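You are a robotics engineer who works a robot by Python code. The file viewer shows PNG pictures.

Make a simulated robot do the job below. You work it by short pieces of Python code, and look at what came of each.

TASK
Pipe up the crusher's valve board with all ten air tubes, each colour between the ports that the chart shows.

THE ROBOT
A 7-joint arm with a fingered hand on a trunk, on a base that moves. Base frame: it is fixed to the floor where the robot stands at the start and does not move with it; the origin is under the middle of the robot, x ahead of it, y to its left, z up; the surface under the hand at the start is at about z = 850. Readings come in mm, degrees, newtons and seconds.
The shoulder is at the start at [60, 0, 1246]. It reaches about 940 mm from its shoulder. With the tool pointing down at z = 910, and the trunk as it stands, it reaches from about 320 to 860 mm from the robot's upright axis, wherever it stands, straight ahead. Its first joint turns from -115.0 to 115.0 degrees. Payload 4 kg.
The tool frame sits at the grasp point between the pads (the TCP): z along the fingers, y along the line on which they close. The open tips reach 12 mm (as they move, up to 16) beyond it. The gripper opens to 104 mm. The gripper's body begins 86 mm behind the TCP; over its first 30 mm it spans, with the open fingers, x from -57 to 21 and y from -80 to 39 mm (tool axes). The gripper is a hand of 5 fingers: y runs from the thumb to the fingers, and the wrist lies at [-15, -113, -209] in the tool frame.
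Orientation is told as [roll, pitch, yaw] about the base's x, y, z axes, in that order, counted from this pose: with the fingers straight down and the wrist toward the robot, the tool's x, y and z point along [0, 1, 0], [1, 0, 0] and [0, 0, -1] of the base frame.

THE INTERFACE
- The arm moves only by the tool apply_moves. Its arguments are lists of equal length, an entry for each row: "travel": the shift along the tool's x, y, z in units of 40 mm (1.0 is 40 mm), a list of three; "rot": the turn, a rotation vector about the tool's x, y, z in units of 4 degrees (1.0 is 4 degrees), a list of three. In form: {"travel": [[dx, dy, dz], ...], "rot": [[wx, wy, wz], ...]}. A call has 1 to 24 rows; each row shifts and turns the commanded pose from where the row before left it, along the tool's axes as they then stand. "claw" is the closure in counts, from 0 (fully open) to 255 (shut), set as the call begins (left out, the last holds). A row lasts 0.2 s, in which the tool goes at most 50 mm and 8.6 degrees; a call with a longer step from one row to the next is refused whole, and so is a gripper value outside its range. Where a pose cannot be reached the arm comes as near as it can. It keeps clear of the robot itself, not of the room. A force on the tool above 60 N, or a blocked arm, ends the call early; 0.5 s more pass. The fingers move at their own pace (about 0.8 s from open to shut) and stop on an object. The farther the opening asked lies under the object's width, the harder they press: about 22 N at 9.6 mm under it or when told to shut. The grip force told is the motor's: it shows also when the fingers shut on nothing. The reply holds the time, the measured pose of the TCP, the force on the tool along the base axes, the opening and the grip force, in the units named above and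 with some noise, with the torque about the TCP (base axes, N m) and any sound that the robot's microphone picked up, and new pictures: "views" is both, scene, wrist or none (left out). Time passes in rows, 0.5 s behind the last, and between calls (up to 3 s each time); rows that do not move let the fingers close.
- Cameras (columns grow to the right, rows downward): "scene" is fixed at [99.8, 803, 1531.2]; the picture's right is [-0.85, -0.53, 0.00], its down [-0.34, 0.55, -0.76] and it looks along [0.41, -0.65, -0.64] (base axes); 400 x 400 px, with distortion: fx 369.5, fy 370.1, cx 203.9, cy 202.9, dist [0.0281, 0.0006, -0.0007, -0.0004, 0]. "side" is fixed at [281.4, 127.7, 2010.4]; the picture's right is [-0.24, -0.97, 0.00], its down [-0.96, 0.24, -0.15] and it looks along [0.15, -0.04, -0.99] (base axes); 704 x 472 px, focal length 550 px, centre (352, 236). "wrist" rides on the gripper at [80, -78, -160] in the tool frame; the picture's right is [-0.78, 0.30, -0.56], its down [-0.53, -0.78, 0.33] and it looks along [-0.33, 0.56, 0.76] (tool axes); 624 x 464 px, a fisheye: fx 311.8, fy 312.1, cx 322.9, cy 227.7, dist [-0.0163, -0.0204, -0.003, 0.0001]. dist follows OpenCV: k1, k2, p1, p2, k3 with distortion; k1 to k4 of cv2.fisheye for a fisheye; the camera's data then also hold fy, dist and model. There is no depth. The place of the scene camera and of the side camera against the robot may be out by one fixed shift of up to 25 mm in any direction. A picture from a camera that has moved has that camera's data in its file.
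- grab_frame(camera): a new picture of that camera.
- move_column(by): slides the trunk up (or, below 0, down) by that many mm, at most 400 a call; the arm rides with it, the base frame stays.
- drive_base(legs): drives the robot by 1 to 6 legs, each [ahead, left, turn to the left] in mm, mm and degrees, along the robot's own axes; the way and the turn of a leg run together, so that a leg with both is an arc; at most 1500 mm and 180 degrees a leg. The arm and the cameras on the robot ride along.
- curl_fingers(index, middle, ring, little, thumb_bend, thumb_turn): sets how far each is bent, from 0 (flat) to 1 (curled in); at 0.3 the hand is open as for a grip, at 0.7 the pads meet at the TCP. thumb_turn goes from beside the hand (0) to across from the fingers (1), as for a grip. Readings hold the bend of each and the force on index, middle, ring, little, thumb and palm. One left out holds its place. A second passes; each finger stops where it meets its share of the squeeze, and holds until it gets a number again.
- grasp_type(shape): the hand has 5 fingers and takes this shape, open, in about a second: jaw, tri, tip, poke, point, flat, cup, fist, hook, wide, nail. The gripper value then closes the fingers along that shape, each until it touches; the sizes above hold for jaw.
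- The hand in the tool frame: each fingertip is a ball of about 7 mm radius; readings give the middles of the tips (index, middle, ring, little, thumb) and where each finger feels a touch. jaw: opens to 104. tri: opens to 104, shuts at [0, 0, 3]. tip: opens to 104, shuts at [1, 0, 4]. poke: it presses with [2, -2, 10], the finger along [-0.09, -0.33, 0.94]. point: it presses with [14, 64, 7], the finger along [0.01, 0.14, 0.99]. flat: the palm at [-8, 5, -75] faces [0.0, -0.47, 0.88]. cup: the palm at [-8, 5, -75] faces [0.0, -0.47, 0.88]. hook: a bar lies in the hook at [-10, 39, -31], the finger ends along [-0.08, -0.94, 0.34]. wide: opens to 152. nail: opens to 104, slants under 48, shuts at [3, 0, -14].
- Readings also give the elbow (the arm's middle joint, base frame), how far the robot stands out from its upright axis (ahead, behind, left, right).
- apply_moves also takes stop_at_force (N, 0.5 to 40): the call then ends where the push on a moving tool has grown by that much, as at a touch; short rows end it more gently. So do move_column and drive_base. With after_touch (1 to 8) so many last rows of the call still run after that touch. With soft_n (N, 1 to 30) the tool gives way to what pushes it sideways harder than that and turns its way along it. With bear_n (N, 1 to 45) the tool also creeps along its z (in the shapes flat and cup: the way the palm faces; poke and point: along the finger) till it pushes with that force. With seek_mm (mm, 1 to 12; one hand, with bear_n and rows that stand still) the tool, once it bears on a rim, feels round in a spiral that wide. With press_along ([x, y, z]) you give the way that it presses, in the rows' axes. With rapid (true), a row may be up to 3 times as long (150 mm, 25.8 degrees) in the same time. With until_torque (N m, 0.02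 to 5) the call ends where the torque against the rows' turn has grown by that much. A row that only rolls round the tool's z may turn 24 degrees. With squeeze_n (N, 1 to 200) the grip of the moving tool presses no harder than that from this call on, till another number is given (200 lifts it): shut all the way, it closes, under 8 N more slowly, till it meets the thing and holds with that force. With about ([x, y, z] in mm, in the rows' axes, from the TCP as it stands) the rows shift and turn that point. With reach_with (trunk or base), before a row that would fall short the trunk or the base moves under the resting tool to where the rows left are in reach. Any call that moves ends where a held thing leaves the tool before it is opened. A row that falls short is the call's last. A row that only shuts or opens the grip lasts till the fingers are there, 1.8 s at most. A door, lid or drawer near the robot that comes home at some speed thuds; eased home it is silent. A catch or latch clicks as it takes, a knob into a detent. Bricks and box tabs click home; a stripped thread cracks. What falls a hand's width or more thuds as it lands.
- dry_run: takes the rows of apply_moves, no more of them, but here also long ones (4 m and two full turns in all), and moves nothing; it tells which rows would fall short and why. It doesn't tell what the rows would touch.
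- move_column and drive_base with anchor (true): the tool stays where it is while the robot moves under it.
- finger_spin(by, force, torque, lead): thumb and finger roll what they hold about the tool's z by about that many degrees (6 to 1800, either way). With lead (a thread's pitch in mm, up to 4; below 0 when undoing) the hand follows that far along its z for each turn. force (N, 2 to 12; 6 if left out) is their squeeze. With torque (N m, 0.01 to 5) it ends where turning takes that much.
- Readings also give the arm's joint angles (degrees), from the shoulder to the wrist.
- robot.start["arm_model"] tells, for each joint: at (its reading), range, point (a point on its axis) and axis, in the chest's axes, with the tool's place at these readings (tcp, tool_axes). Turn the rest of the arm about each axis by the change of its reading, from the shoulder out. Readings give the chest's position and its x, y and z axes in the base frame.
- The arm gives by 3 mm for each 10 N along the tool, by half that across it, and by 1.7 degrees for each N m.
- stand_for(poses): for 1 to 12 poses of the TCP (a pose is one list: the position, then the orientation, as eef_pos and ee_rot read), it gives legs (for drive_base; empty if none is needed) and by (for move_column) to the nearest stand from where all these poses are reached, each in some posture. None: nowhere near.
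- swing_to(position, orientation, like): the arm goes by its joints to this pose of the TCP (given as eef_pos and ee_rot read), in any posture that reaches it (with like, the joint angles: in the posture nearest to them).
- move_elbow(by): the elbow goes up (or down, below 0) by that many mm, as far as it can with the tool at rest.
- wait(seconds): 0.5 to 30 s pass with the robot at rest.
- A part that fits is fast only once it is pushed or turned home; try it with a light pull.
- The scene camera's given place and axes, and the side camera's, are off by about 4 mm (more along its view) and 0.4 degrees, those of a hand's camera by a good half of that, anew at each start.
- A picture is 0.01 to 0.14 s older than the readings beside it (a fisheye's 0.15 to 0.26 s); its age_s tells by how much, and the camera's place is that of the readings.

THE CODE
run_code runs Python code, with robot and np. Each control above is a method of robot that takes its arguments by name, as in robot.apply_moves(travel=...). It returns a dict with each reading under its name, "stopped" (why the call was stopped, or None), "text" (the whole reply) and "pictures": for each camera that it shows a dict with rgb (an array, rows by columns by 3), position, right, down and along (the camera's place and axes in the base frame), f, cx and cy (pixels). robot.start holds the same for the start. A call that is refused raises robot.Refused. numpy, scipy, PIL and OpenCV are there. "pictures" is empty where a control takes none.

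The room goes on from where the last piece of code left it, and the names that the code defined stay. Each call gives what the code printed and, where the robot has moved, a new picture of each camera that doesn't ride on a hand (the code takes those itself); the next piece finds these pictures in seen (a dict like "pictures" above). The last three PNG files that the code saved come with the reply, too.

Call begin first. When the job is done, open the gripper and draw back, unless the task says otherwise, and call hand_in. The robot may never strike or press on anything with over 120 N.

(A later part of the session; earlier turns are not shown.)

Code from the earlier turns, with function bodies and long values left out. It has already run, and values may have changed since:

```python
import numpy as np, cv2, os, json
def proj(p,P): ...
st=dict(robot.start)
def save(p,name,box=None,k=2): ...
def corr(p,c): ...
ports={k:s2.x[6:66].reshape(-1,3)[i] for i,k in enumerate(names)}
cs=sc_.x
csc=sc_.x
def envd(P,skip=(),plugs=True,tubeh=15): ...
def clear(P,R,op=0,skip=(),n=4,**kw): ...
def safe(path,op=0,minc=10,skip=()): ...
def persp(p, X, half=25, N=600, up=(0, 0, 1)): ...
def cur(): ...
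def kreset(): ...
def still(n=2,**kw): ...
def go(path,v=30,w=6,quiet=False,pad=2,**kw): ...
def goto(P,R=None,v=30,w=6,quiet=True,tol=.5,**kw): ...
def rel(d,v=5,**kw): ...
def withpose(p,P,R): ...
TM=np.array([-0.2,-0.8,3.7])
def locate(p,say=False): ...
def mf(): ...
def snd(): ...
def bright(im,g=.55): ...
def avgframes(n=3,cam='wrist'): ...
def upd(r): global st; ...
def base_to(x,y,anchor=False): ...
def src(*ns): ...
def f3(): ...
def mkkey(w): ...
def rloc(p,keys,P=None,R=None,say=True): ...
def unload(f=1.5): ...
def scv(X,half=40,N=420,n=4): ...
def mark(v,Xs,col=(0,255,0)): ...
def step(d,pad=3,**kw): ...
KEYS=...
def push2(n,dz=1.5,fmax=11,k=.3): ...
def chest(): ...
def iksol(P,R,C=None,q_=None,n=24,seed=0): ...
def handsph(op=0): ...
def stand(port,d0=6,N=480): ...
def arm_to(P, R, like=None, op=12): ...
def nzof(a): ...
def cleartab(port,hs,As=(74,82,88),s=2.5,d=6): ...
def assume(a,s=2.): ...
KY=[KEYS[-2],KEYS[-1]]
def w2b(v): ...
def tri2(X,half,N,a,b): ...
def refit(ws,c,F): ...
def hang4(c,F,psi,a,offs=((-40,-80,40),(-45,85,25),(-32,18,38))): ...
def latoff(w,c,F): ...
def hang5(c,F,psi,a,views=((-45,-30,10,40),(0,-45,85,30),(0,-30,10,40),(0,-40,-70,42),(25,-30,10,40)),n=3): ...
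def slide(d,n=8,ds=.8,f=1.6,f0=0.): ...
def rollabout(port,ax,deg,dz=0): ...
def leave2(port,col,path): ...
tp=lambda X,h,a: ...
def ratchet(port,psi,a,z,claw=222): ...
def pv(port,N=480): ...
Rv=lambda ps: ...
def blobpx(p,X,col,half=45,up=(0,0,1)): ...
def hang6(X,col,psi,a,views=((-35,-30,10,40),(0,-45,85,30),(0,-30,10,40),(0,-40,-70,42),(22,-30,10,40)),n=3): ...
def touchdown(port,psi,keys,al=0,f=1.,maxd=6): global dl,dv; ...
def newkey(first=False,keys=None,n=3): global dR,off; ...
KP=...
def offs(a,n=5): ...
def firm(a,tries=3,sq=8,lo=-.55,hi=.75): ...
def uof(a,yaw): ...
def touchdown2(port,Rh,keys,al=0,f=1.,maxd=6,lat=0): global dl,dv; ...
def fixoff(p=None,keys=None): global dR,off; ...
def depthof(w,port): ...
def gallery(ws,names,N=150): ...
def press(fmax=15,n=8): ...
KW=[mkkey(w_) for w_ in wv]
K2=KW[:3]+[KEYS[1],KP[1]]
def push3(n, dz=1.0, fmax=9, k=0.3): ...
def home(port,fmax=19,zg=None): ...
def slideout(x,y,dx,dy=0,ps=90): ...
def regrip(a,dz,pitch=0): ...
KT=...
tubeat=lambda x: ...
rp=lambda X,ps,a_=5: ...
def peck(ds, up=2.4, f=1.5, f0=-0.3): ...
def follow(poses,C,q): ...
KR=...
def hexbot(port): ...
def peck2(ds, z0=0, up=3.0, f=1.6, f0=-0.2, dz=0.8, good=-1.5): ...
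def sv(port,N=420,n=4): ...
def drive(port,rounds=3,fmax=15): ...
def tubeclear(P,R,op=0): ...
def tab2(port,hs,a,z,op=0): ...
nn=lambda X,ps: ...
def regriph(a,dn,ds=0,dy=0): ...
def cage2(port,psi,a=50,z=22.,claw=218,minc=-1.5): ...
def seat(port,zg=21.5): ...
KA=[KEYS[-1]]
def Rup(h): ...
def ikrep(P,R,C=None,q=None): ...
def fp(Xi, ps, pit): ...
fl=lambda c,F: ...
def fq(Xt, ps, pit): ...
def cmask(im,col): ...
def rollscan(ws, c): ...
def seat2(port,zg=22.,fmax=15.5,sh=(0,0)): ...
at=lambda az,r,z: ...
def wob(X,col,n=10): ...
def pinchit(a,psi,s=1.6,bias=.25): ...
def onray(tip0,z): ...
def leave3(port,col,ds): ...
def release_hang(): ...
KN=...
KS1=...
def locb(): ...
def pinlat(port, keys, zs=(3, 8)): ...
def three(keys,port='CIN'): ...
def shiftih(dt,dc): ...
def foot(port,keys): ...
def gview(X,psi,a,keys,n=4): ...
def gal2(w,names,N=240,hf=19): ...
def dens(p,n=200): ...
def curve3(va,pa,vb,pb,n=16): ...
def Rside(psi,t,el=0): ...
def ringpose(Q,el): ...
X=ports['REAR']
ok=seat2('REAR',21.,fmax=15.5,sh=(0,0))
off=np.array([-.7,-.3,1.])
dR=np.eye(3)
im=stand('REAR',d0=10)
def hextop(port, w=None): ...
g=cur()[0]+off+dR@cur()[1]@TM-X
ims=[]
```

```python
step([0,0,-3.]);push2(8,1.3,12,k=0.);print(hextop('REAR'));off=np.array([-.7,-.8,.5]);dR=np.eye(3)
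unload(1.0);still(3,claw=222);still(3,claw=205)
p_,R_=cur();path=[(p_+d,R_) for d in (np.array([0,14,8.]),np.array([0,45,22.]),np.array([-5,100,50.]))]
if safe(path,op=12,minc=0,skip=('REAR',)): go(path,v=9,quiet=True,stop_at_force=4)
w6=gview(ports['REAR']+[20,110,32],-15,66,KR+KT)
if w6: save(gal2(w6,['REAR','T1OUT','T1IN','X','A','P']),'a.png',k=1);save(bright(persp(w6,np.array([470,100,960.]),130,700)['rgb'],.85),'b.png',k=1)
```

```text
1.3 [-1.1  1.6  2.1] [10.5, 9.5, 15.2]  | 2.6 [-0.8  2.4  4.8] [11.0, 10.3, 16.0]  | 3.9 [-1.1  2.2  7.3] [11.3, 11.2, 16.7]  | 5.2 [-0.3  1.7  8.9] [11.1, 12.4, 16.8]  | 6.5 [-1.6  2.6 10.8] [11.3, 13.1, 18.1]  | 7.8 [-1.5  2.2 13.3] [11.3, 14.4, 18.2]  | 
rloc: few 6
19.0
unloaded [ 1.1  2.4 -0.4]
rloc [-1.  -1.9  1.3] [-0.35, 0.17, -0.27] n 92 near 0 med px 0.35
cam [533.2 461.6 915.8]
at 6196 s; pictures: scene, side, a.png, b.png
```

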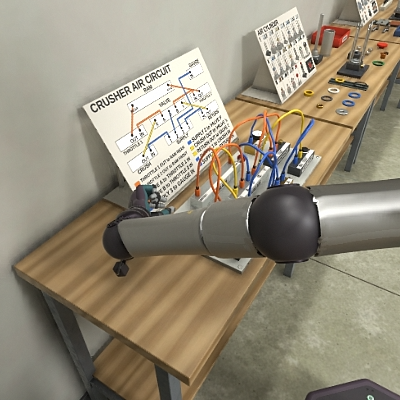

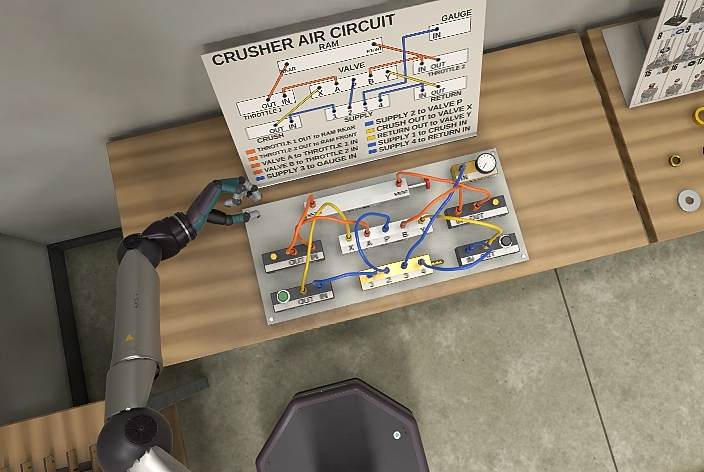

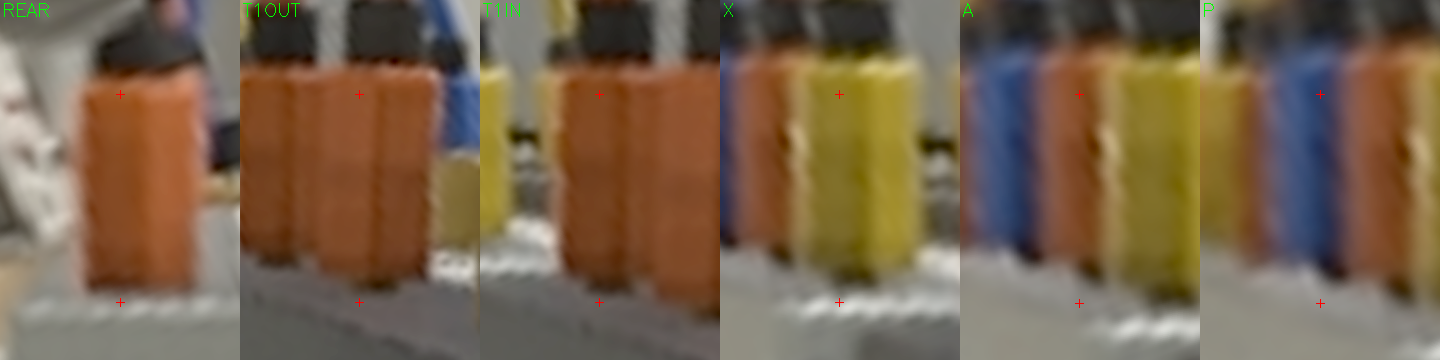

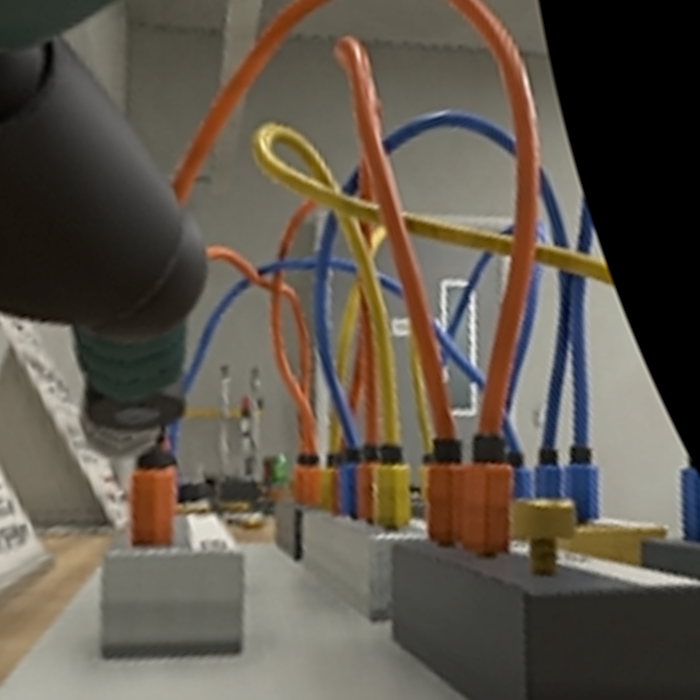

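```python
wL=w6
path=[tp(np.array([520,340,1010.]),85,55),tp(np.array([420,360,1100.]),110,45),tp(np.array([270,330,1120.]),150,45)]
if safe(path,op=12,minc=15):
    go(path,v=30,quiet=True);print(np.round(st['joint angles']))
    base_to(-210,160)
    print(arm_to(*rp([240,60,1040],75,70),like=[45,65,10,115,-90,-70,-80]))
    still(3);p=avgframes(3);P,R=rloc(p,KN+KS1+KP);wF=withpose(p,P,R)
    a=corr(avgframes(6,'scene'),csc);b=corr(avgframes(6,'side'),cs);C0=np.array([450,50,970.])
    va=persp(a,C0,150,700);vb=persp(b,C0,150,700,up=(1,0,0));vf=persp(wF,C0,150,700);vl=persp(wL,C0,150,700)
    save(np.hstack([bright(va['rgb'],.9),vb['rgb']]),'a.png',k=1);save(np.hstack([bright(vf['rgb'],.9),bright(vl['rgb'],.9)]),'b.png',k=1)
```

```text
[-90.  51. -94. 149. -49. -58.  13.]
base [-209.8, 159.2, -0.1] [205.0, 224.4, 1121.8]
q [56.0, 48.0, 12.0, 136.0, -68.0, -67.0, -84.0]
True
rloc [-0.2  0.1 -0.6] [0.17, -0.05, -0.04] n 559 near 377 med px 0.14
at 6210 s; pictures: scene, side, a.png, b.png
```

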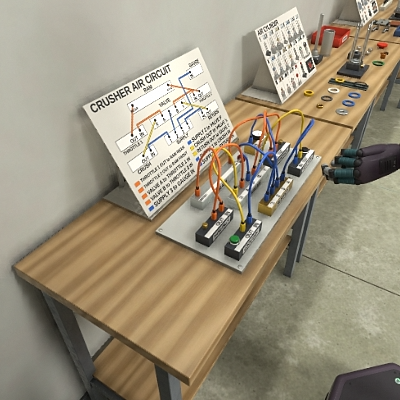

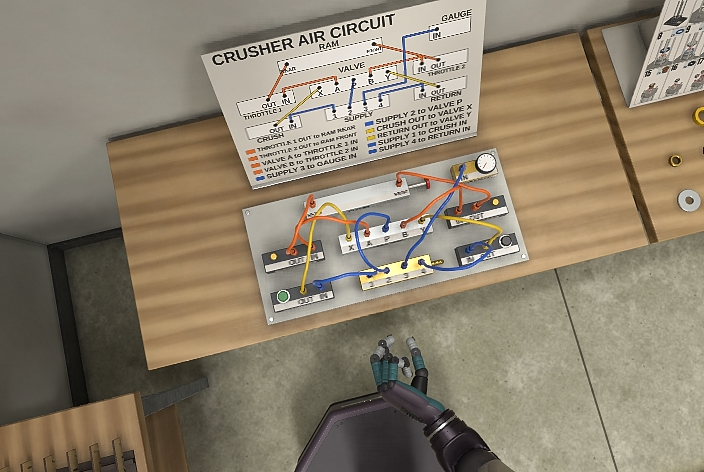

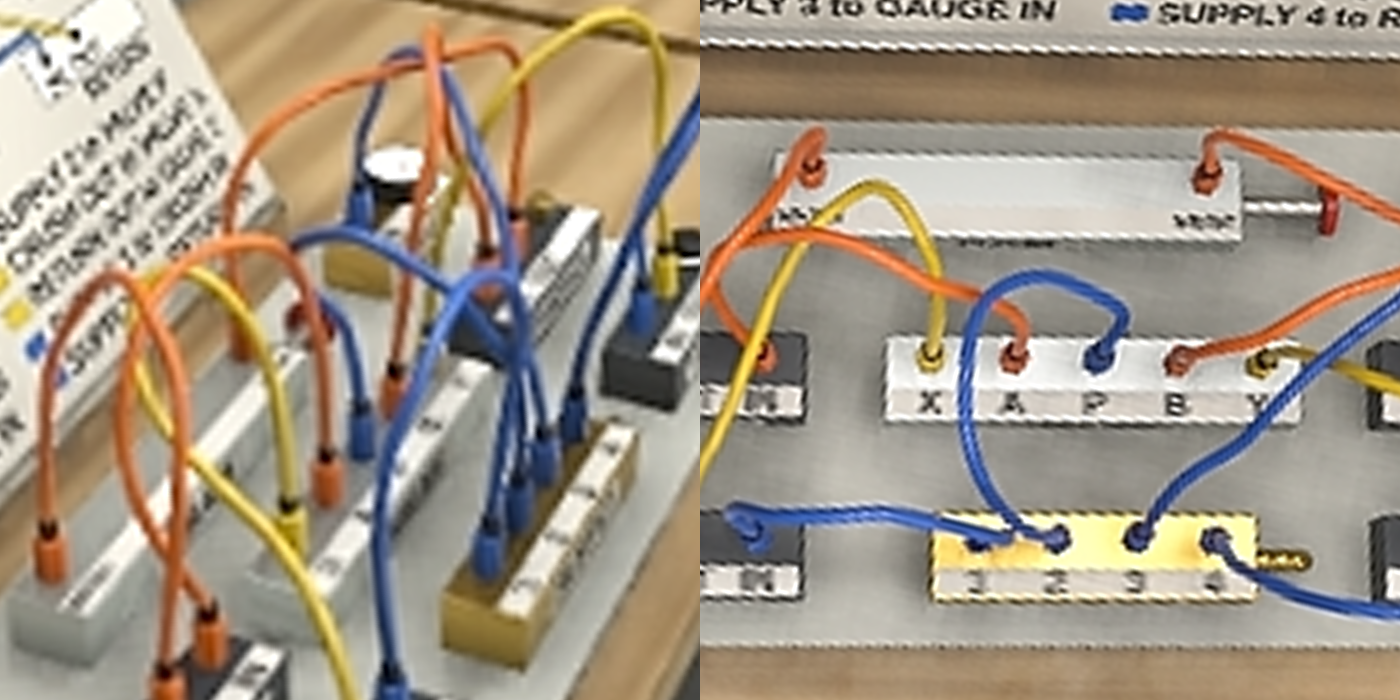

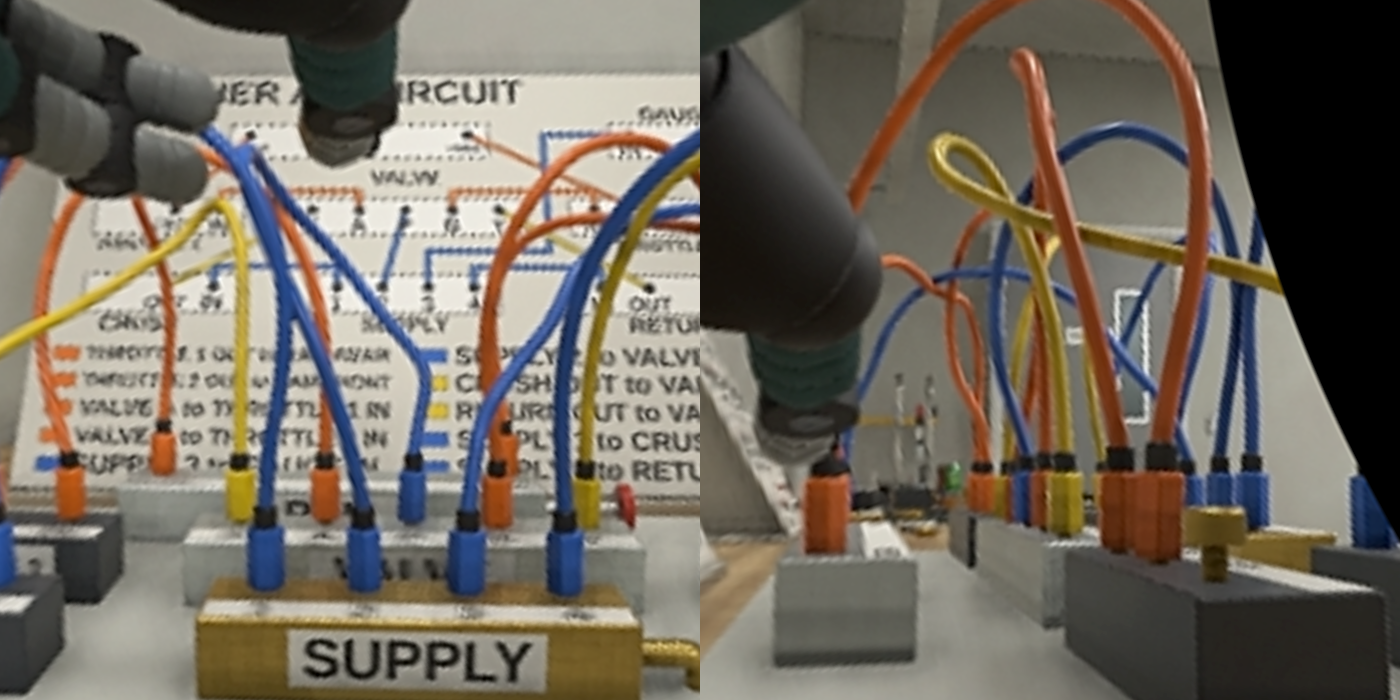

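```python
S_={'S2P':[(357,538),(320,525),(285,480),(266,420),(268,350),(290,295),(335,274),(385,285),(420,310),(418,335),(402,355)],
'AT1':[(315,355),(322,320),(290,298),(240,285),(170,252),(100,237),(50,243),(15,275),(20,310),(60,350)],
'XC':[(230,355),(238,310),(228,245),(195,195),(170,185),(135,205),(90,250),(55,335),(20,425),(0,470)],
'BT2':[(478,358),(520,347),(570,335),(620,297),(700,273)],
'S3G':[(437,537),(470,485),(530,450),(590,390),(650,335),(700,305)]}
F_={'S2P':[(365,510),(340,420),(305,330),(275,250),(250,180),(243,150),(270,195),(320,255),(380,315),(425,365),(420,420),(413,460)],
'AT1':[(325,458),(325,380),(315,290),(285,220),(240,175),(200,155),(130,160),(75,205),(45,290),(45,370),(68,455)],
'XC':[(240,455),(241,350),(240,270),(232,220),(215,207),(180,238),(100,280),(0,350)],
'BT2':[(498,462),(490,380),(495,290),(530,200),(580,150),(630,140)],
'S3G':[(468,513),(480,430),(510,370),(555,310),(590,250),(640,220)]}
SC_={'S2P':[(520,485),(520,420),(500,350),(440,290),(380,245),(330,233),(297,243),(310,280),(345,330),(360,410)],
'AT1':[(326,452),(322,370),(305,290),(275,250),(235,242),(180,265),(140,330),(122,420),(140,510),(205,610)],
'XC':[(290,502),(283,420),(258,340),(215,285),(175,270),(140,300),(145,390),(200,470),(280,550),(330,640),(350,700)],
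'BT2':[(395,368),(408,290),(425,200),(435,110),(432,35)],
'S3G':[(545,435),(530,350),(512,270),(495,190),(460,105),(435,65)]}
AR={}
for k in S_:
    c1=curve3(vb,np.array(S_[k],float),vf,np.array(F_[k],float),14);c2=curve3(vb,np.array(S_[k],float),va,np.array(SC_[k],float),14)
    print(k);print(c1.round().astype(int).tolist());print(c2.round().astype(int).tolist());AR[k]=(c1,c2)
```

```text
S2P
[[373, 42, 922], [372, 48, 946], [372, 57, 972], [374, 66, 995], [382, 75, 1019], [395, 83, 1037], [412, 89, 1049], [430, 89, 1047], [451, 83, 1035], [467, 73, 1021], [476, 52, 998], [475, 32, 977], [464, 18, 953], [456, 22, 921]]
[[373, 42, 916], [372, 48, 948], [373, 61, 982], [380, 72, 1009], [392, 82, 1030], [407, 88, 1044], [423, 89, 1052], [443, 87, 1050], [461, 79, 1036], [470, 62, 1025], [474, 42, 999], [471, 23, 968], [465, 17, 941], [457, 22, 918]]
AT1
[[455, 61, 921], [462, 61, 951], [461, 64, 982], [462, 74, 1013], [463, 89, 1035], [467, 107, 1049], [473, 123, 1054], [478, 141, 1053], [481, 158, 1047], [481, 177, 1033], [477, 188, 1003], [476, 192, 969], [463, 186, 953], [456, 176, 921]]
[[455, 62, 922], [457, 63, 956], [461, 66, 992], [463, 82, 1026], [464, 101, 1046], [469, 116, 1055], [475, 133, 1057], [479, 150, 1055], [479, 168, 1050], [483, 175, 1028], [486, 180, 999], [475, 192, 985], [465, 188, 956], [456, 175, 919]]
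XC
[[454, 99, 922], [459, 99, 943], [462, 99, 964], [462, 99, 985], [479, 102, 1005], [490, 109, 1028], [505, 121, 1028], [504, 140, 1014], [491, 154, 1006], [473, 166, 997], [455, 173, 989], [436, 181, 981], [418, 189, 973], [399, 190, 975]]
[[455, 100, 921], [458, 99, 958], [466, 99, 991], [481, 103, 1019], [495, 113, 1033], [506, 130, 1027], [496, 146, 1024], [486, 159, 1004], [468, 168, 994], [448, 176, 983], [430, 184, 979], [411, 192, 969], [397, 198, 950], [393, 198, 916]]
BT2
[[455, -13, 920], [453, -12, 938], [450, -10, 957], [448, -11, 976], [446, -11, 994], [445, -16, 1009], [445, -22, 1026], [445, -30, 1039], [449, -38, 1046], [454, -45, 1053], [460, -53, 1056], [462, -62, 1058], [466, -71, 1059], [470, -77, 1061]]
[[455, -12, 920], [452, -10, 941], [451, -15, 958], [452, -23, 971], [452, -31, 985], [452, -38, 999], [451, -40, 1017], [449, -37, 1036], [449, -39, 1053], [452, -43, 1067], [456, -51, 1072], [460, -61, 1067], [465, -72, 1061], [469, -84, 1055]]
S3G
[[374, 6, 921], [381, 3, 929], [386, 1, 940], [391, -2, 951], [396, -8, 961], [399, -14, 971], [404, -23, 982], [411, -31, 991], [420, -39, 1003], [428, -47, 1013], [437, -57, 1018], [446, -66, 1022], [454, -75, 1025], [463, -82, 1027]]
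[[374, 7, 919], [379, 4, 935], [383, 3, 952], [388, 1, 969], [395, -6, 978], [402, -19, 980], [410, -29, 990], [416, -35, 1005], [425, -43, 1014], [434, -53, 1021], [442, -62, 1025], [451, -73, 1029], [459, -86, 1025], [464, -86, 1039]]
at 6210 s; pictures: none, as the robot has not moved
```

```python
def dens3(p,ds=5):
    p=np.array(p,float);s=np.r_[0,np.cumsum(np.linalg.norm(np.diff(p,axis=0),axis=1))];t=np.arange(0,s[-1],ds);return np.c_[[np.interp(t,s,p[:,i]) for i in range(3)]].T
ARCH={k:dens3(AR[k][0]) for k in AR}
ARCH['XC']=dens3(np.vstack([AR['XC'][1][:-2],[[385,205,950],[374,212,922]]]))
ARCH['BT2']=dens3(np.vstack([AR['BT2'][0],[[478,-110,1050],[478,-135,1000],[456,-130,922]]]))
ARCH['S3G']=dens3(np.vstack([AR['S3G'][0],[[500,-125,1015],[530,-155,975],[542,-163,922]]]))
ARCH['S1C']=dens3([(374,77,922),(372,70,970),(372,75,1020),(374,100,1065),(376,135,1072),(378,168,1040),(378,182,980),(374,175,922)])
ARCH['S4R']=dens3([(374,-31,922),(360,-40,980),(345,-70,1040),(350,-130,1060),(375,-165,1020),(380,-140,960),(374,-130,922)])
ARCH['YR']=dens3([(456,-53,922),(456,-58,990),(440,-100,1050),(400,-180,1060),(380,-185,990),(374,-167,922)])
ARCH['T1R']=dens3([(456,212,922),(450,195,980),(465,180,1040),(495,172,1068),(530,160,1030),(542,155,980),(542,155,922)])
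def tubes(P,R,op=0,thr=3):
    S,lab=handsph(op);W=np.array(P)+S[:,:3]@R.T;o={}
    for k,Q in ARCH.items():
        D=np.linalg.norm(W[:,None]-Q[None],axis=2)-S[:,3:4]-3.2;i,j=np.unravel_index(D.argmin(),D.shape)
        if D[i,j]<thr: o[k]=(int(round(D[i,j])),str(lab[i])[:3],int(Q[j,2]))
    return o
for pt in ('P','A'):
    res=[]
    for h in range(60,310,10):
        for a_ in (20,30,40,50,60):
            P,R=tp(ports[pt]+[0,0,19],h,a_);c=clear(P,R,op=3,n=1,skip=(pt,))[0];t=tubes(P,R,3);res.append((sum(3-v[0] for v in t.values())+4*max(0,1-c[0]),h,a_,c,t))
    print(pt)
    for r in sorted(res,key=lambda r:r[0])[:10]: print('  ',r)
```

```text
P
   (15, 290, 20, (8.6, 'index', 'valve'), {'S2P': (1, 'cur', 970), 'BT2': (-10, 'pal', 1003)})
   (15, 300, 20, (3.3, 'index', 'P_B'), {'S2P': (2, 'cur', 970), 'BT2': (-11, 'pal', 1003)})
   (16, 290, 30, (7.0, 'index', 'P_B'), {'S2P': (-1, 'cur', 962), 'BT2': (-9, 'pal', 1003)})
   (17, 280, 20, (8.6, 'index', 'valve'), {'S2P': (0, 'cur', 970), 'BT2': (-11, 'pal', 1003)})
   (17, 280, 30, (7.3, 'index', 'valve'), {'S2P': (-1, 'cur', 958), 'BT2': (-10, 'pal', 1003)})
   (19, 270, 20, (8.6, 'index', 'valve'), {'S2P': (-1, 'cur', 966), 'BT2': (-12, 'pal', 1003)})
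   (19.6, 300, 30, (0.6, 'index', 'P_B'), {'S2P': (-2, 'cur', 962), 'BT2': (-10, 'pal', 1003)})
   (20, 260, 20, (8.6, 'index', 'valve'), {'S2P': (-1, 'cur', 966), 'BT2': (-13, 'pal', 1003)})
   (20, 270, 30, (7.3, 'index', 'valve'), {'S2P': (-1, 'cur', 958), 'BT2': (-12, 'pal', 1003), 'S3G': (2, 'pal', 998)})
   (23, 250, 20, (8.6, 'index', 'valve'), {'S2P': (-2, 'cur', 966), 'BT2': (-15, 'pal', 1008)})
A
   (15, 110, 50, (4.4, 'index', 'P_X'), {'AT1': (-1, 'cur', 975), 'XC': (-5, 'cur', 994), 'S1C': (0, 'wri', 1022)})
   (17, 260, 50, (5.1, 'index', 'valve'), {'S2P': (3, 'cur', 966), 'BT2': (-14, 'pal', 989), 'S3G': (3, 'ind', 962)})
   (17, 270, 30, (7.3, 'index', 'valve'), {'S2P': (2, 'thu', 970), 'AT1': (-8, 'cur', 980), 'BT2': (-2, 'pal', 994)})
   (17, 280, 30, (7.3, 'index', 'valve'), {'AT1': (-8, 'cur', 985), 'BT2': (-3, 'pal', 989)})
   (17, 290, 30, (7.0, 'index', 'P_P'), {'AT1': (-8, 'cur', 985), 'BT2': (-3, 'pal', 989)})
   (17.0, 300, 30, (0.5, 'index', 'P_P'), {'AT1': (-8, 'cur', 985), 'BT2': (-1, 'ind', 979)})
   (19, 110, 60, (3.9, 'index', 'P_X'), {'XC': (-7, 'cur', 980), 'S1C': (-6, 'wri', 1003)})
   (19, 260, 20, (8.6, 'index', 'valve'), {'S2P': (-5, 'thu', 974), 'AT1': (-8, 'cur', 970)})
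   (19, 280, 20, (8.6, 'index', 'valve'), {'S2P': (-5, 'pal', 1018), 'AT1': (-8, 'cur', 975)})
   (20, 270, 20, (8.6, 'index', 'valve'), {'S2P': (-5, 'pal', 1018), 'AT1': (-9, 'cur', 975)})
at 6210 s; pictures: none, as the robot has not moved
```

```python
ARCH['FT2']=dens3([(542,-29,922),(552,-33,980),(530,-80,1020),(490,-160,1020),(465,-185,970),(456,-167,922)])
for bx,by in ((-60,0),(-60,-100),(-60,-200),(-10,-100),(-110,-100)):
  for cz in (1240,1340):
    s=iksol(*tp(ports['P']+[0,0,19],282,30),C=[bx+3,by,cz],n=6);print(bx,by,cz,[(round(o[0]),o[1].round().astype(int).tolist(),o[2].round().astype(int).tolist()) for o in s[:2]])
for pt in ('P','A'):
    for h,a_ in ((270,30),(282,30),(282,38),(270,42)):
        P,R=tp(ports[pt]+[0,0,19],h,a_);print(pt,h,a_,clear(P,R,op=3,n=1,skip=(pt,))[0],tubes(P,R,3,8))
print([k['w']['position'].round().tolist() for k in KP],[k['w']['position'].round().tolist() for k in KA],[k['w']['position'].round().tolist() for k in KY],[k['w']['position'].round().tolist() for k in KW],[k['w']['position'].round().tolist() for k in K2])
```

```text
-60 0 1240 [(23, [6, 72, 2, 62, 10, 91, 149], [334, -32, 1346]), (20, [-7, 75, -22, 62, 30, 95, 138], [337, 40, 1334])]
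-60 0 1340 [(24, [-5, 88, -20, 51, 32, 91, 139], [351, 29, 1351]), (17, [29, 103, 65, 51, 127, -98, -5], [300, -167, 1264])]
-60 -100 1240 [(22, [-14, 74, -18, 61, 34, 93, 147], [328, -15, 1337]), (16, [25, 95, 72, 61, 133, -99, 11], [319, -245, 1209])]
-60 -100 1340 [(24, [-16, 89, -23, 51, 42, 91, 145], [339, -5, 1348]), (19, [21, 105, 71, 51, 126, -96, 4], [318, -218, 1247])]
-60 -200 1240 [(18, [13, 99, 79, 56, 131, -97, 19], [339, -278, 1188]), (17, [-25, 77, -22, 56, 44, 95, 155], [311, -55, 1320])]
-60 -200 1340 [(20, [9, 108, 78, 44, 124, -95, 10], [331, -248, 1230]), (18, [-24, 91, -23, 44, 49, 92, 154], [322, -57, 1333])]
-10 -100 1240 [(28, [-16, 68, -16, 76, 33, 85, 144], [365, -11, 1372]), (22, [31, 95, 72, 76, 132, -93, 17], [351, -280, 1213])]
-10 -100 1340 [(30, [-21, 84, -25, 66, 45, 85, 138], [378, 23, 1376]), (25, [28, 105, 68, 66, 125, -90, 10], [352, -258, 1252])]
-110 -100 1240 [(14, [-10, 81, -14, 43, 31, 101, 153], [293, -38, 1294]), (10, [16, 97, 73, 43, 132, -105, 4], [286, -197, 1200])]
-110 -100 1340 [(15, [-10, 97, -18, 28, 37, 100, 154], [295, -41, 1297]), (11, [10, 108, 76, 28, 123, -104, -4], [281, -156, 1234])]
P 270 30 (7.3, 'index', 'valve') {'S2P': (-1, 'cur', 958), 'BT2': (-12, 'pal', 1003), 'S3G': (2, 'pal', 998), 'YR': (8, 'pal', 991)}
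P 282 30 (7.3, 'index', 'valve') {'S2P': (-1, 'cur', 962), 'BT2': (-9, 'pal', 1003), 'YR': (7, 'pal', 986)}
P 282 38 (6.3, 'index', 'valve') {'S2P': (-2, 'cur', 954), 'BT2': (-12, 'pal', 1003), 'S3G': (8, 'mid', 994), 'YR': (-5, 'pal', 981), 'FT2': (-3, 'wri', 1008)}
P 270 42 (5.9, 'index', 'valve') {'S2P': (-1, 'cur', 954), 'BT2': (-13, 'pal', 1013), 'S3G': (-12, 'cam', 974), 'YR': (-12, 'pal', 986), 'FT2': (-19, 'wri', 1017)}
A 270 30 (7.3, 'index', 'valve') {'S2P': (2, 'thu', 970), 'AT1': (-8, 'cur', 980), 'BT2': (-2, 'pal', 994), 'FT2': (-6, 'cam', 1020)}
A 282 30 (7.3, 'index', 'valve') {'S2P': (7, 'thu', 974), 'AT1': (-8, 'cur', 985), 'BT2': (-4, 'pal', 989)}
A 282 38 (6.3, 'index', 'valve') {'S2P': (3, 'cur', 989), 'AT1': (-7, 'cur', 975), 'BT2': (-14, 'pal', 979)}
A 270 42 (5.9, 'index', 'valve') {'S2P': (3, 'cur', 985), 'AT1': (-5, 'cur', 975), 'BT2': (-14, 'pal', 984), 'S3G': (6, 'cam', 984), 'FT2': (-7, 'cam', 1017)}
[[209.0, 127.0, 1017.0], [234.0, 78.0, 926.0], [264.0, 51.0, 877.0]] [[189.0, 216.0, 1042.0], [204.0, 197.0, 988.0], [226.0, 169.0, 936.0], [249.0, 150.0, 895.0]] [[146.0, -155.0, 975.0], [281.0, -148.0, 892.0]] [[103.0, 122.0, 972.0], [116.0, -18.0, 973.0], [115.0, -104.0, 973.0], [96.0, -173.0, 963.0]] [[103.0, 122.0, 972.0], [116.0, -18.0, 973.0], [115.0, -104.0, 973.0], [178.0, 46.0, 967.0], [234.0, 78.0, 926.0]]
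at 6210 s; pictures: none, as the robot has not moved
```

```python
AQ=np.vstack(list(ARCH.values()));AL=np.concatenate([[k]*len(v) for k,v in ARCH.items()])
from scipy.spatial import cKDTree
def mktrees():
    global TR
    TR={k:cKDTree(v) for k,v in ARCH.items() if k in('S2P','AT1','XC','BT2','S3G','YR','FT2','S1C')}
mktrees()
def plan_down(pt,h,aF,op=10,zs=(200,170,140,115,90,70,52,36,19)):
    S,lab=handsph(op);X=ports[pt];lev=[]
    for z in zs:
        c=[]
        for dx in ((0,) if z<30 else (-30,-15,0,15)):
            for dy in ((0,) if z<30 else (-45,-30,-20,-10,0,10,20)):
                for a_ in ((aF,) if z<30 else (5,15,25,35)):
                    P,R=tp(X+[dx,dy,z],h,a_);W=P+S[:,:3]@R.T;cost=0
                    for k,t in TR.items(): cost+=max(0,4-(t.query(W)[0]-S[:,3]-3.2).min())**1.5
                    if z<80: cost+=10*max(0,2-min((d-S[:,3]).min() for k,d in envd(W,(pt,)).items()))
                    c.append((dx,dy,a_,cost))
        lev.append(np.array(c,float))
    D=lev[0][:,3];B=[]
    for l0,l1 in zip(lev[:-1],lev[1:]):
        M=D[:,None]+(((l0[:,None,:3]-l1[None,:,:3])*[1,1,1.5])**2).sum(2)*.03;B.append(M.argmin(0));D=M.min(0)+l1[:,3]
    i=0;out=[]
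    for k in range(len(zs)-1,-1,-1):
        out.append((zs[k],)+tuple(lev[k][i]));i=B[k-1][i] if k else 0
    out=out[::-1]
    for z,dx,dy,a_,c in out: print(z,dx,dy,a_,round(c),tubes(*tp(X+[dx,dy,z],h,a_),op,2))
    return [tp(X+[dx,dy,z],h,a_) for z,dx,dy,a_,c in out]
PP=plan_down('P',282,26);print();PA=plan_down('A',282,30)
goto(*rp([150,60,1160],75,50),v=35)
upd(robot.move_column(by=1340-chest()[0][2]));kreset();base_to(-20,-100);print(chest()[0],st['stopped'])
```

```text
200 -15.0 -10.0 5.0 0 {}
170 -15.0 -10.0 5.0 0 {}
140 -15.0 -10.0 5.0 0 {}
115 -15.0 -10.0 5.0 0 {}
90 -15.0 -10.0 5.0 0 {}
70 -15.0 -10.0 5.0 6 {'S2P': (1, 'thu', 954)}
52 0.0 -10.0 5.0 6 {'S2P': (1, 'thu', 945)}
36 0.0 0.0 5.0 7 {'AT1': (0, 'cur', 985)}
19 0.0 0.0 26.0 82 {'S2P': (-1, 'cur', 962), 'BT2': (-13, 'pal', 1003)}

200 -30.0 -20.0 15.0 0 {}
170 -30.0 -20.0 15.0 0 {}
140 -30.0 -20.0 15.0 0 {}
115 -30.0 -20.0 15.0 0 {}
90 -30.0 -20.0 15.0 0 {}
70 -30.0 -20.0 15.0 0 {}
52 -30.0 -20.0 15.0 2 {}
36 -30.0 -10.0 15.0 16 {'S2P': (-2, 'thu', 982)}
19 0.0 0.0 30.0 65 {'AT1': (-8, 'cur', 985), 'BT2': (-4, 'pal', 989)}
base [-29.6, -102.4, -0.0] [334.4, -202.8, 1260.3]
[ -24.6 -101.1 1340.4] None
at 6218 s; pictures: scene, side
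```

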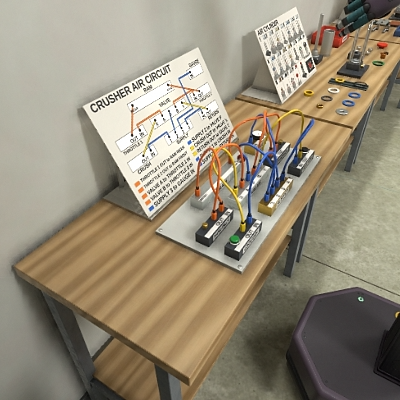

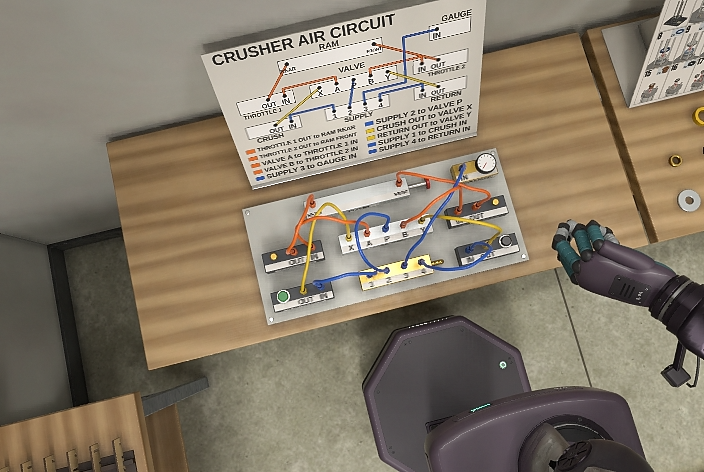

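```python
X=ports['P'];P,R=tp(X+[-15,-10,320],282,5)
for q_ in ([-20,50,-20,70,40,85,138],):
    print(ikrep(P,R,q=q_),ikrep(*PP[0],q=q_),ikrep(*PP[-2],q=q_),ikrep(*PP[-1],q=q_))
print(np.round(st['joint angles']))
print(arm_to(P,R,like=[-20,45,-20,65,40,95,138]),cur()[0],st['elbow'])
```

```text
(10, [-45, 53, -53, 79, 32, 105, 155], [232, 98, 1551]) (20, [-45, 67, -51, 80, 42, 95, 152], [263, 125, 1480]) (18, [-40, 88, -47, 66, 54, 88, 154], [301, 126, 1353]) (29, [-23, 86, -29, 62, 47, 86, 142], [357, 35, 1367])
[  64.    1.   10.  143. -105.  -62.  -22.]
q [-45.0, 52.0, -52.0, 79.0, 32.0, 104.0, 156.0]
True [ 441.    11.6 1215.8] [229.4, 91.9, 1554.4]
at 6223 s; pictures: scene, side
```

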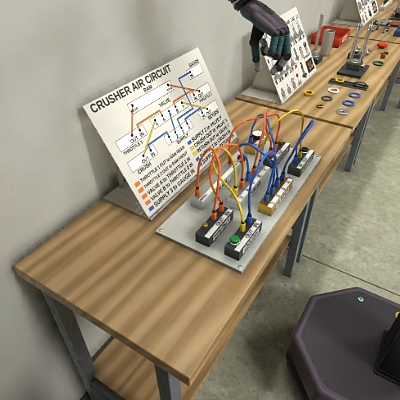

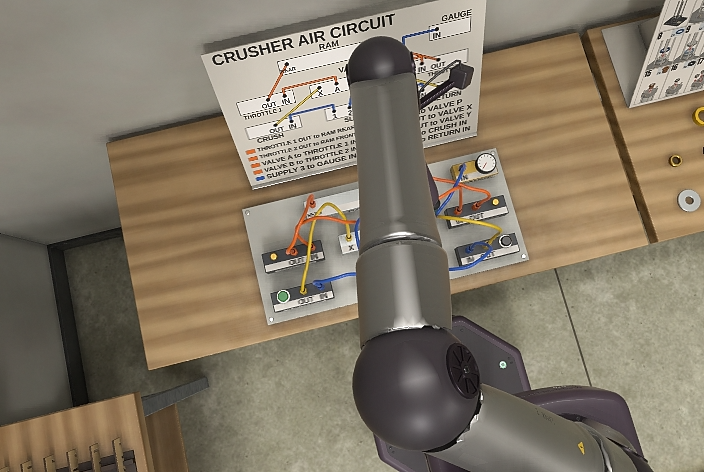

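```python
still(3,claw=212)
path=[PP[0],PP[2]]
if safe(path,op=10):
    go(path,v=20,quiet=True,stop_at_force=3);still(2);p=avgframes(3);w=withpose(p,*cur())
    try:
        P,R=locate(p,say=True);w2=withpose(p,P,R)
    except Exception as e: print(e)
    pts=[ports[k]+[0,0,z] for k in ports for z in (0,)]
    save(np.hstack([bright(mark(persp(w,ports['P']+[0,0,20],140,640),pts),.8),scv(np.array([456,20,980.]),130,640,n=3)['rgb']]),'a.png',k=1)
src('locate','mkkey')
```

```text
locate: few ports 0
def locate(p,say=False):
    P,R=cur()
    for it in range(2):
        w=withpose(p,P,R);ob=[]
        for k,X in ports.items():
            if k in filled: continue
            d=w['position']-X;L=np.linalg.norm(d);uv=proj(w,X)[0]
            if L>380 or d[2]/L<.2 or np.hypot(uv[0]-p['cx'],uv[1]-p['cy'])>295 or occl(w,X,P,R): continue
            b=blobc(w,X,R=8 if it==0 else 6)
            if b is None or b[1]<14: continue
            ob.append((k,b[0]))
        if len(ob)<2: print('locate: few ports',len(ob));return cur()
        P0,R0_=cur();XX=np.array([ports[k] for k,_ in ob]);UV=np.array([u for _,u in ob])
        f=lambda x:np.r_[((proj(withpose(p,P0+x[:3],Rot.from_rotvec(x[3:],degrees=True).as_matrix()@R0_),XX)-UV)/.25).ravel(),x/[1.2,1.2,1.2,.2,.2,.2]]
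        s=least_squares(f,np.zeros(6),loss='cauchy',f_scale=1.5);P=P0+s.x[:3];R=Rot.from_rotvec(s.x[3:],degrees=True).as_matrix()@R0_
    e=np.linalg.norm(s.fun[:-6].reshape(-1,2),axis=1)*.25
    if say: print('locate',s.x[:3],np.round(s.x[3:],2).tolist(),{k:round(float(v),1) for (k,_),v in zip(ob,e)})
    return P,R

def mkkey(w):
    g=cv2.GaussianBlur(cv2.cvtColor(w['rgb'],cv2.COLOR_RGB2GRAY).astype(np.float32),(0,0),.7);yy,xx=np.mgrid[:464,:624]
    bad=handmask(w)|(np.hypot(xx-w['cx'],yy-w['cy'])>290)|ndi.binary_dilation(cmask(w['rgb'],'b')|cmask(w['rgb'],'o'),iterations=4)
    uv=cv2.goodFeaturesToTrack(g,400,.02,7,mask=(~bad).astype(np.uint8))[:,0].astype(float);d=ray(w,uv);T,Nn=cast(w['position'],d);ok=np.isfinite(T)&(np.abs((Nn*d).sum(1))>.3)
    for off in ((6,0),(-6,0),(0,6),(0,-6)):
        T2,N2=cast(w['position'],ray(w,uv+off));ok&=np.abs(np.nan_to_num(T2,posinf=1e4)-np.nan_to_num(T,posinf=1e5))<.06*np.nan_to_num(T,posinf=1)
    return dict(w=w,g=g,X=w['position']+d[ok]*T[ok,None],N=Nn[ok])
at 6232 s; pictures: scene, side, a.png
```

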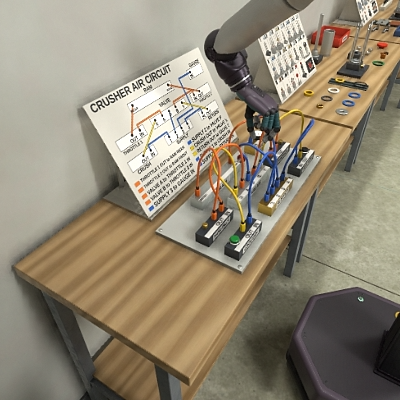

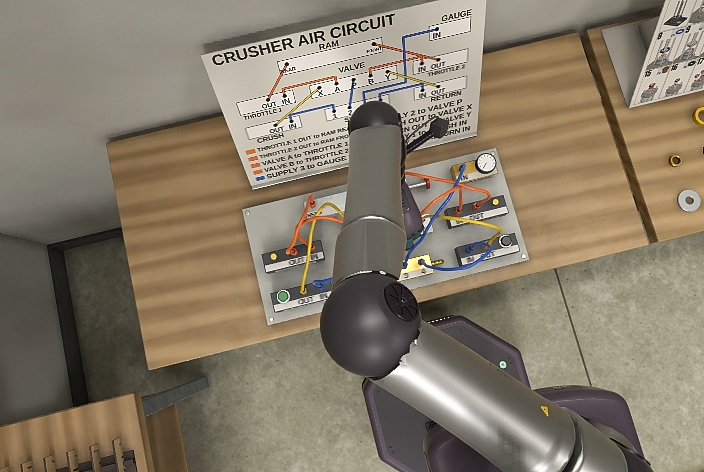

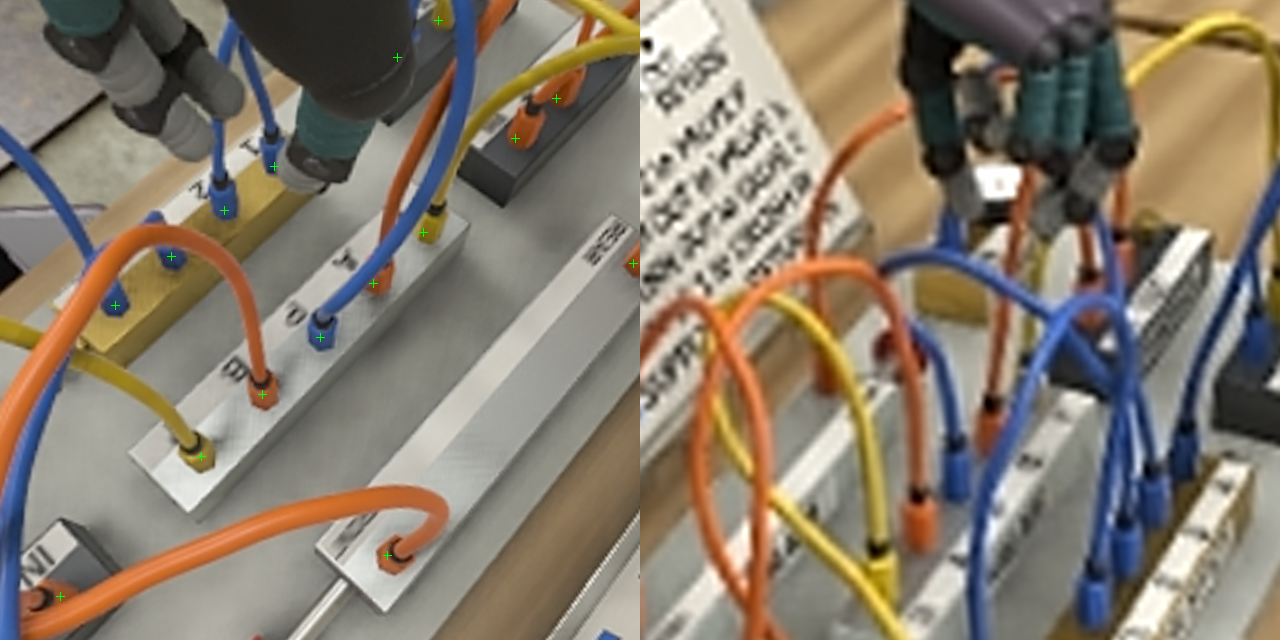

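```python
hk=[k for k in KEYS if k['w']['position'][2]>1000 and -200<k['w']['position'][1]<200];print(len(KEYS),len(hk))
P,R=rloc(p,hk[:12]);off=P-cur()[0];dR=R@cur()[1].T
KV=[mkkey(withpose(p,P,R))];KEYSET=KV;print(len(KV[0]['X']))
path=[(P_-off,dR.T@R_) for P_,R_ in PP[3:6]]
if safe(path,op=10,minc=5):
    r=go(path,v=10,quiet=True,stop_at_force=2.5);still(2);w=fixoff(avgframes(3),KV+hk[:12]);KV.append(mkkey(w));print(mf())
    save(np.hstack([bright(mark(persp(w,ports['P']+[0,0,20],80,640),pts),.8),scv(np.array([456,20,970.]),110,640,n=3)['rgb']]),'a.png',k=1)
```

```text
41 6
rloc [-1.2  0.9 -1.2] [0.04, 0.59, 0.06] n 19 near 18 med px 0.33
57
rloc [-1.8  0.8 -1.1] [0.07, 0.47, 0.03] n 41 near 41 med px 0.45
[-0.   0.2 -0.3]
at 6236 s; pictures: scene, side, a.png
```

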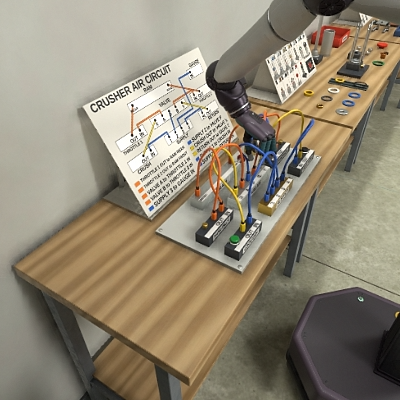

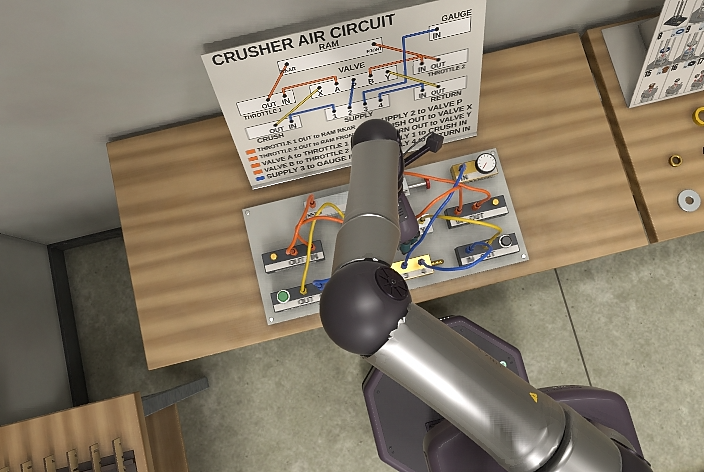

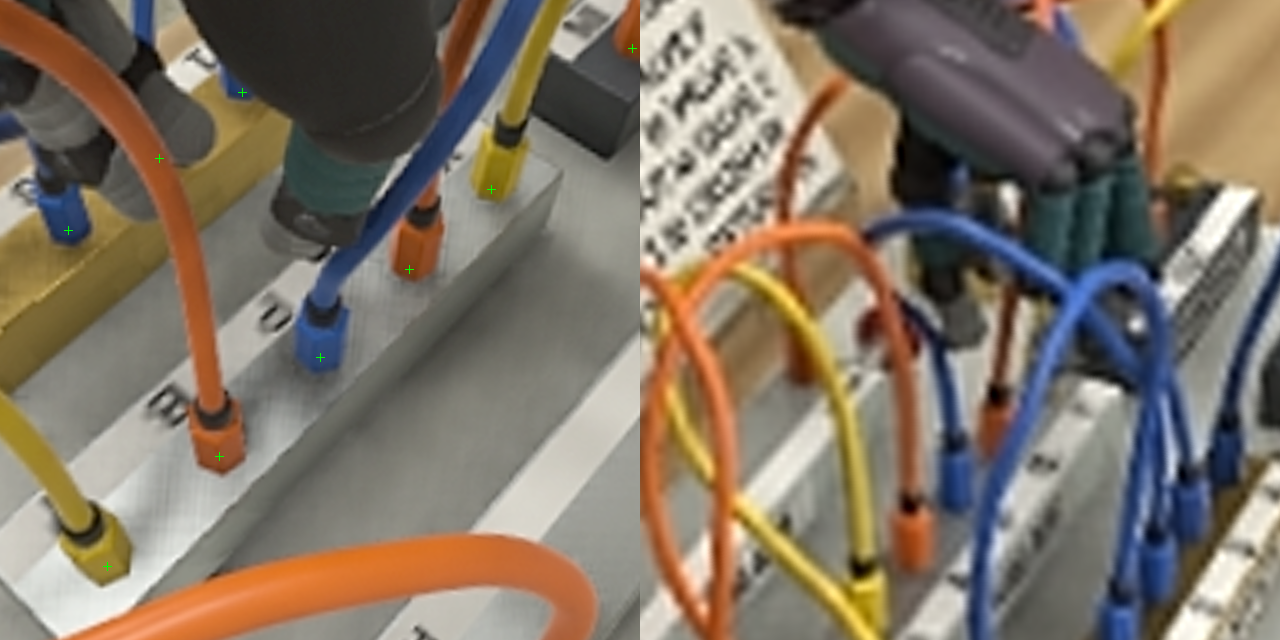

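```python
wp=[((-12,-18,64),5),((2,-19,54),7),((3,-11,44),10),((1,-4,33),15)]
path=[tp(X+np.array(d)-off,282,a_) for d,a_ in wp];path=[(P_,dR.T@R_) for P_,R_ in path]
for (P_,R_) in path: print(tubes(P_+off,R_,10,2),clear(P_+off,R_,op=10,n=1,skip=('P',)))
if safe(path,op=10,minc=0,skip=('P',)):
    r=go(path,v=6,w=3,quiet=True,stop_at_force=2.5);still(2);w=fixoff(avgframes(3),KV[-1:]+hk[:12]);KV.append(mkkey(w));print(mf())
    save(np.hstack([bright(mark(persp(w,ports['P']+[0,0,20],60,640),pts),.8),scv(np.array([456,20,950.]),90,640,n=3)['rgb']]),'a.png',k=1)
```

```text
{'S2P': (2, 'thu', 954), 'S3G': (0, 'ind', 984)} [(19.1, 'thumb', 'P_B')]
{'BT2': (-6, 'pal', 1035)} [(4.5, 'index', 'P_B')]
{'BT2': (-10, 'pal', 1027)} [(6.3, 'index', 'P_B')]
{'BT2': (-13, 'pal', 1018)} [(13.0, 'index', 'P_B')]
rloc [-1.9  2.1 -1.2] [0.06, 0.26, -0.05] n 46 near 46 med px 0.31
[ 0.2 -0.   0.9]
at 6239 s; pictures: scene, side, a.png
```

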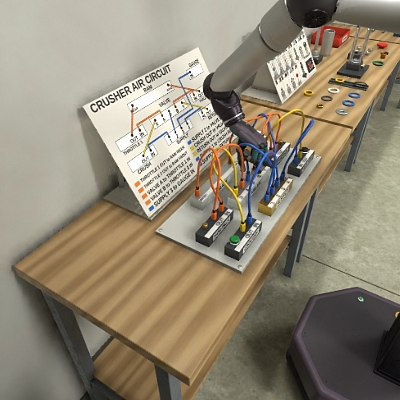

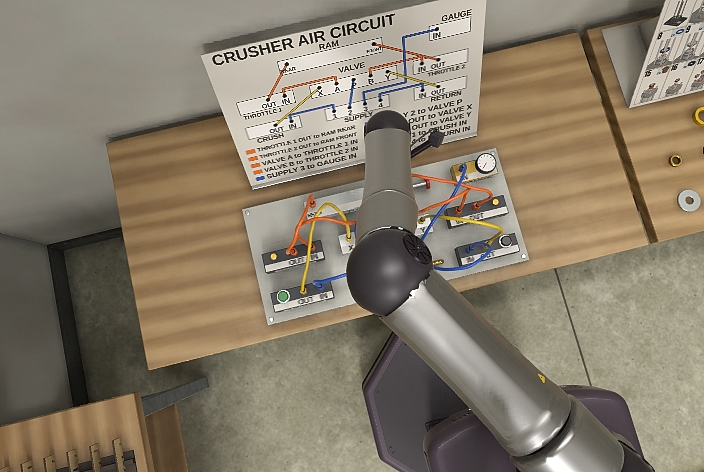

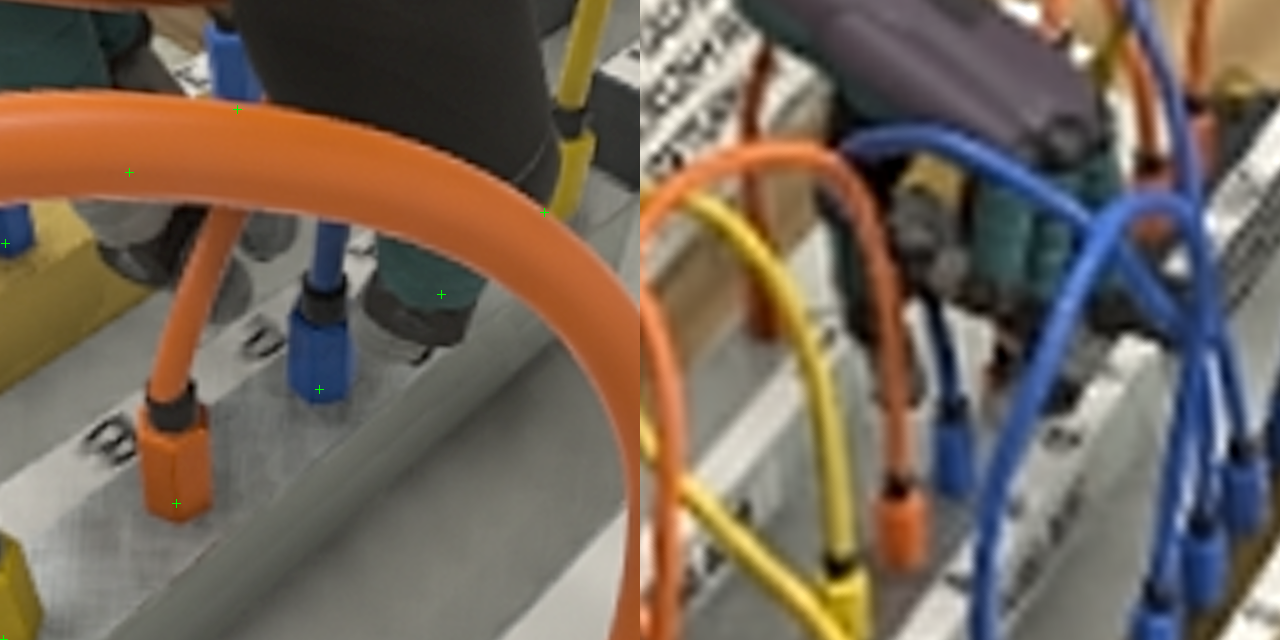

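```python
P,R=tp(X+[0,0,19]-off,282,22);R=dR.T@R
if safe([(P,R)],op=10,minc=0,skip=('P',)):
    r=go([(P,R)],v=4,w=2,quiet=True,stop_at_force=2.5);still(2);KEYSET=KV[-2:];w=fixoff(avgframes(3),KEYSET);KV.append(mkkey(w));KEYSET=KV[-2:];print(mf())
    im=stand('P',d0=8.5);save(im,'a.png',k=1);print(cur()[0]+off+dR@cur()[1]@TM-X)
    save(np.hstack([bright(mark(persp(w,ports['P']+[0,0,20],60,640),pts),.8),scv(np.array([456,20,950.]),90,640,n=3)['rgb']]),'b.png',k=1)
```

```text
t 6240.8 pos [457.7, 19.6, 918.1] rot [-20.5, 0.0, -168.0] F [-0.9, 1.3, 3.1] T [-0.13, 0.0, -0.03] w 16.1 ff [0.0, 0.0, 0.0, 0.0, 0.1, 0.0] stop stopped in row 6: the force on the tool changed by as much as was asked; the commanded pose now lies on the row's line, as far along as the tool got ['mean force: [-0.17, 1.87, 3.38]', "joints allow a turn about the tool's z of: [40.0, -360.0]", "stopped in row 6: the force on the tool changed by as much as was asked; the commanded pose now lies on the row's line, as far along as the tool got"]
rloc [-1.8  2.1  0.3] [-0.06, 0.25, -0.06] n 50 near 50 med px 0.22
[0.3 1.  2.6]
rloc [-1.8  2.1  0.3] [-0.07, 0.25, -0.07] n 88 near 88 med px 0.05
P depth 11.6 lean [-3.1  5.9] e 0.21 grip z 23.5 axis-grip [-1.2  2.5  0. ]
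[ 0.2  0.1 23.5]
at 6241 s; pictures: scene, side, a.png, b.png
```

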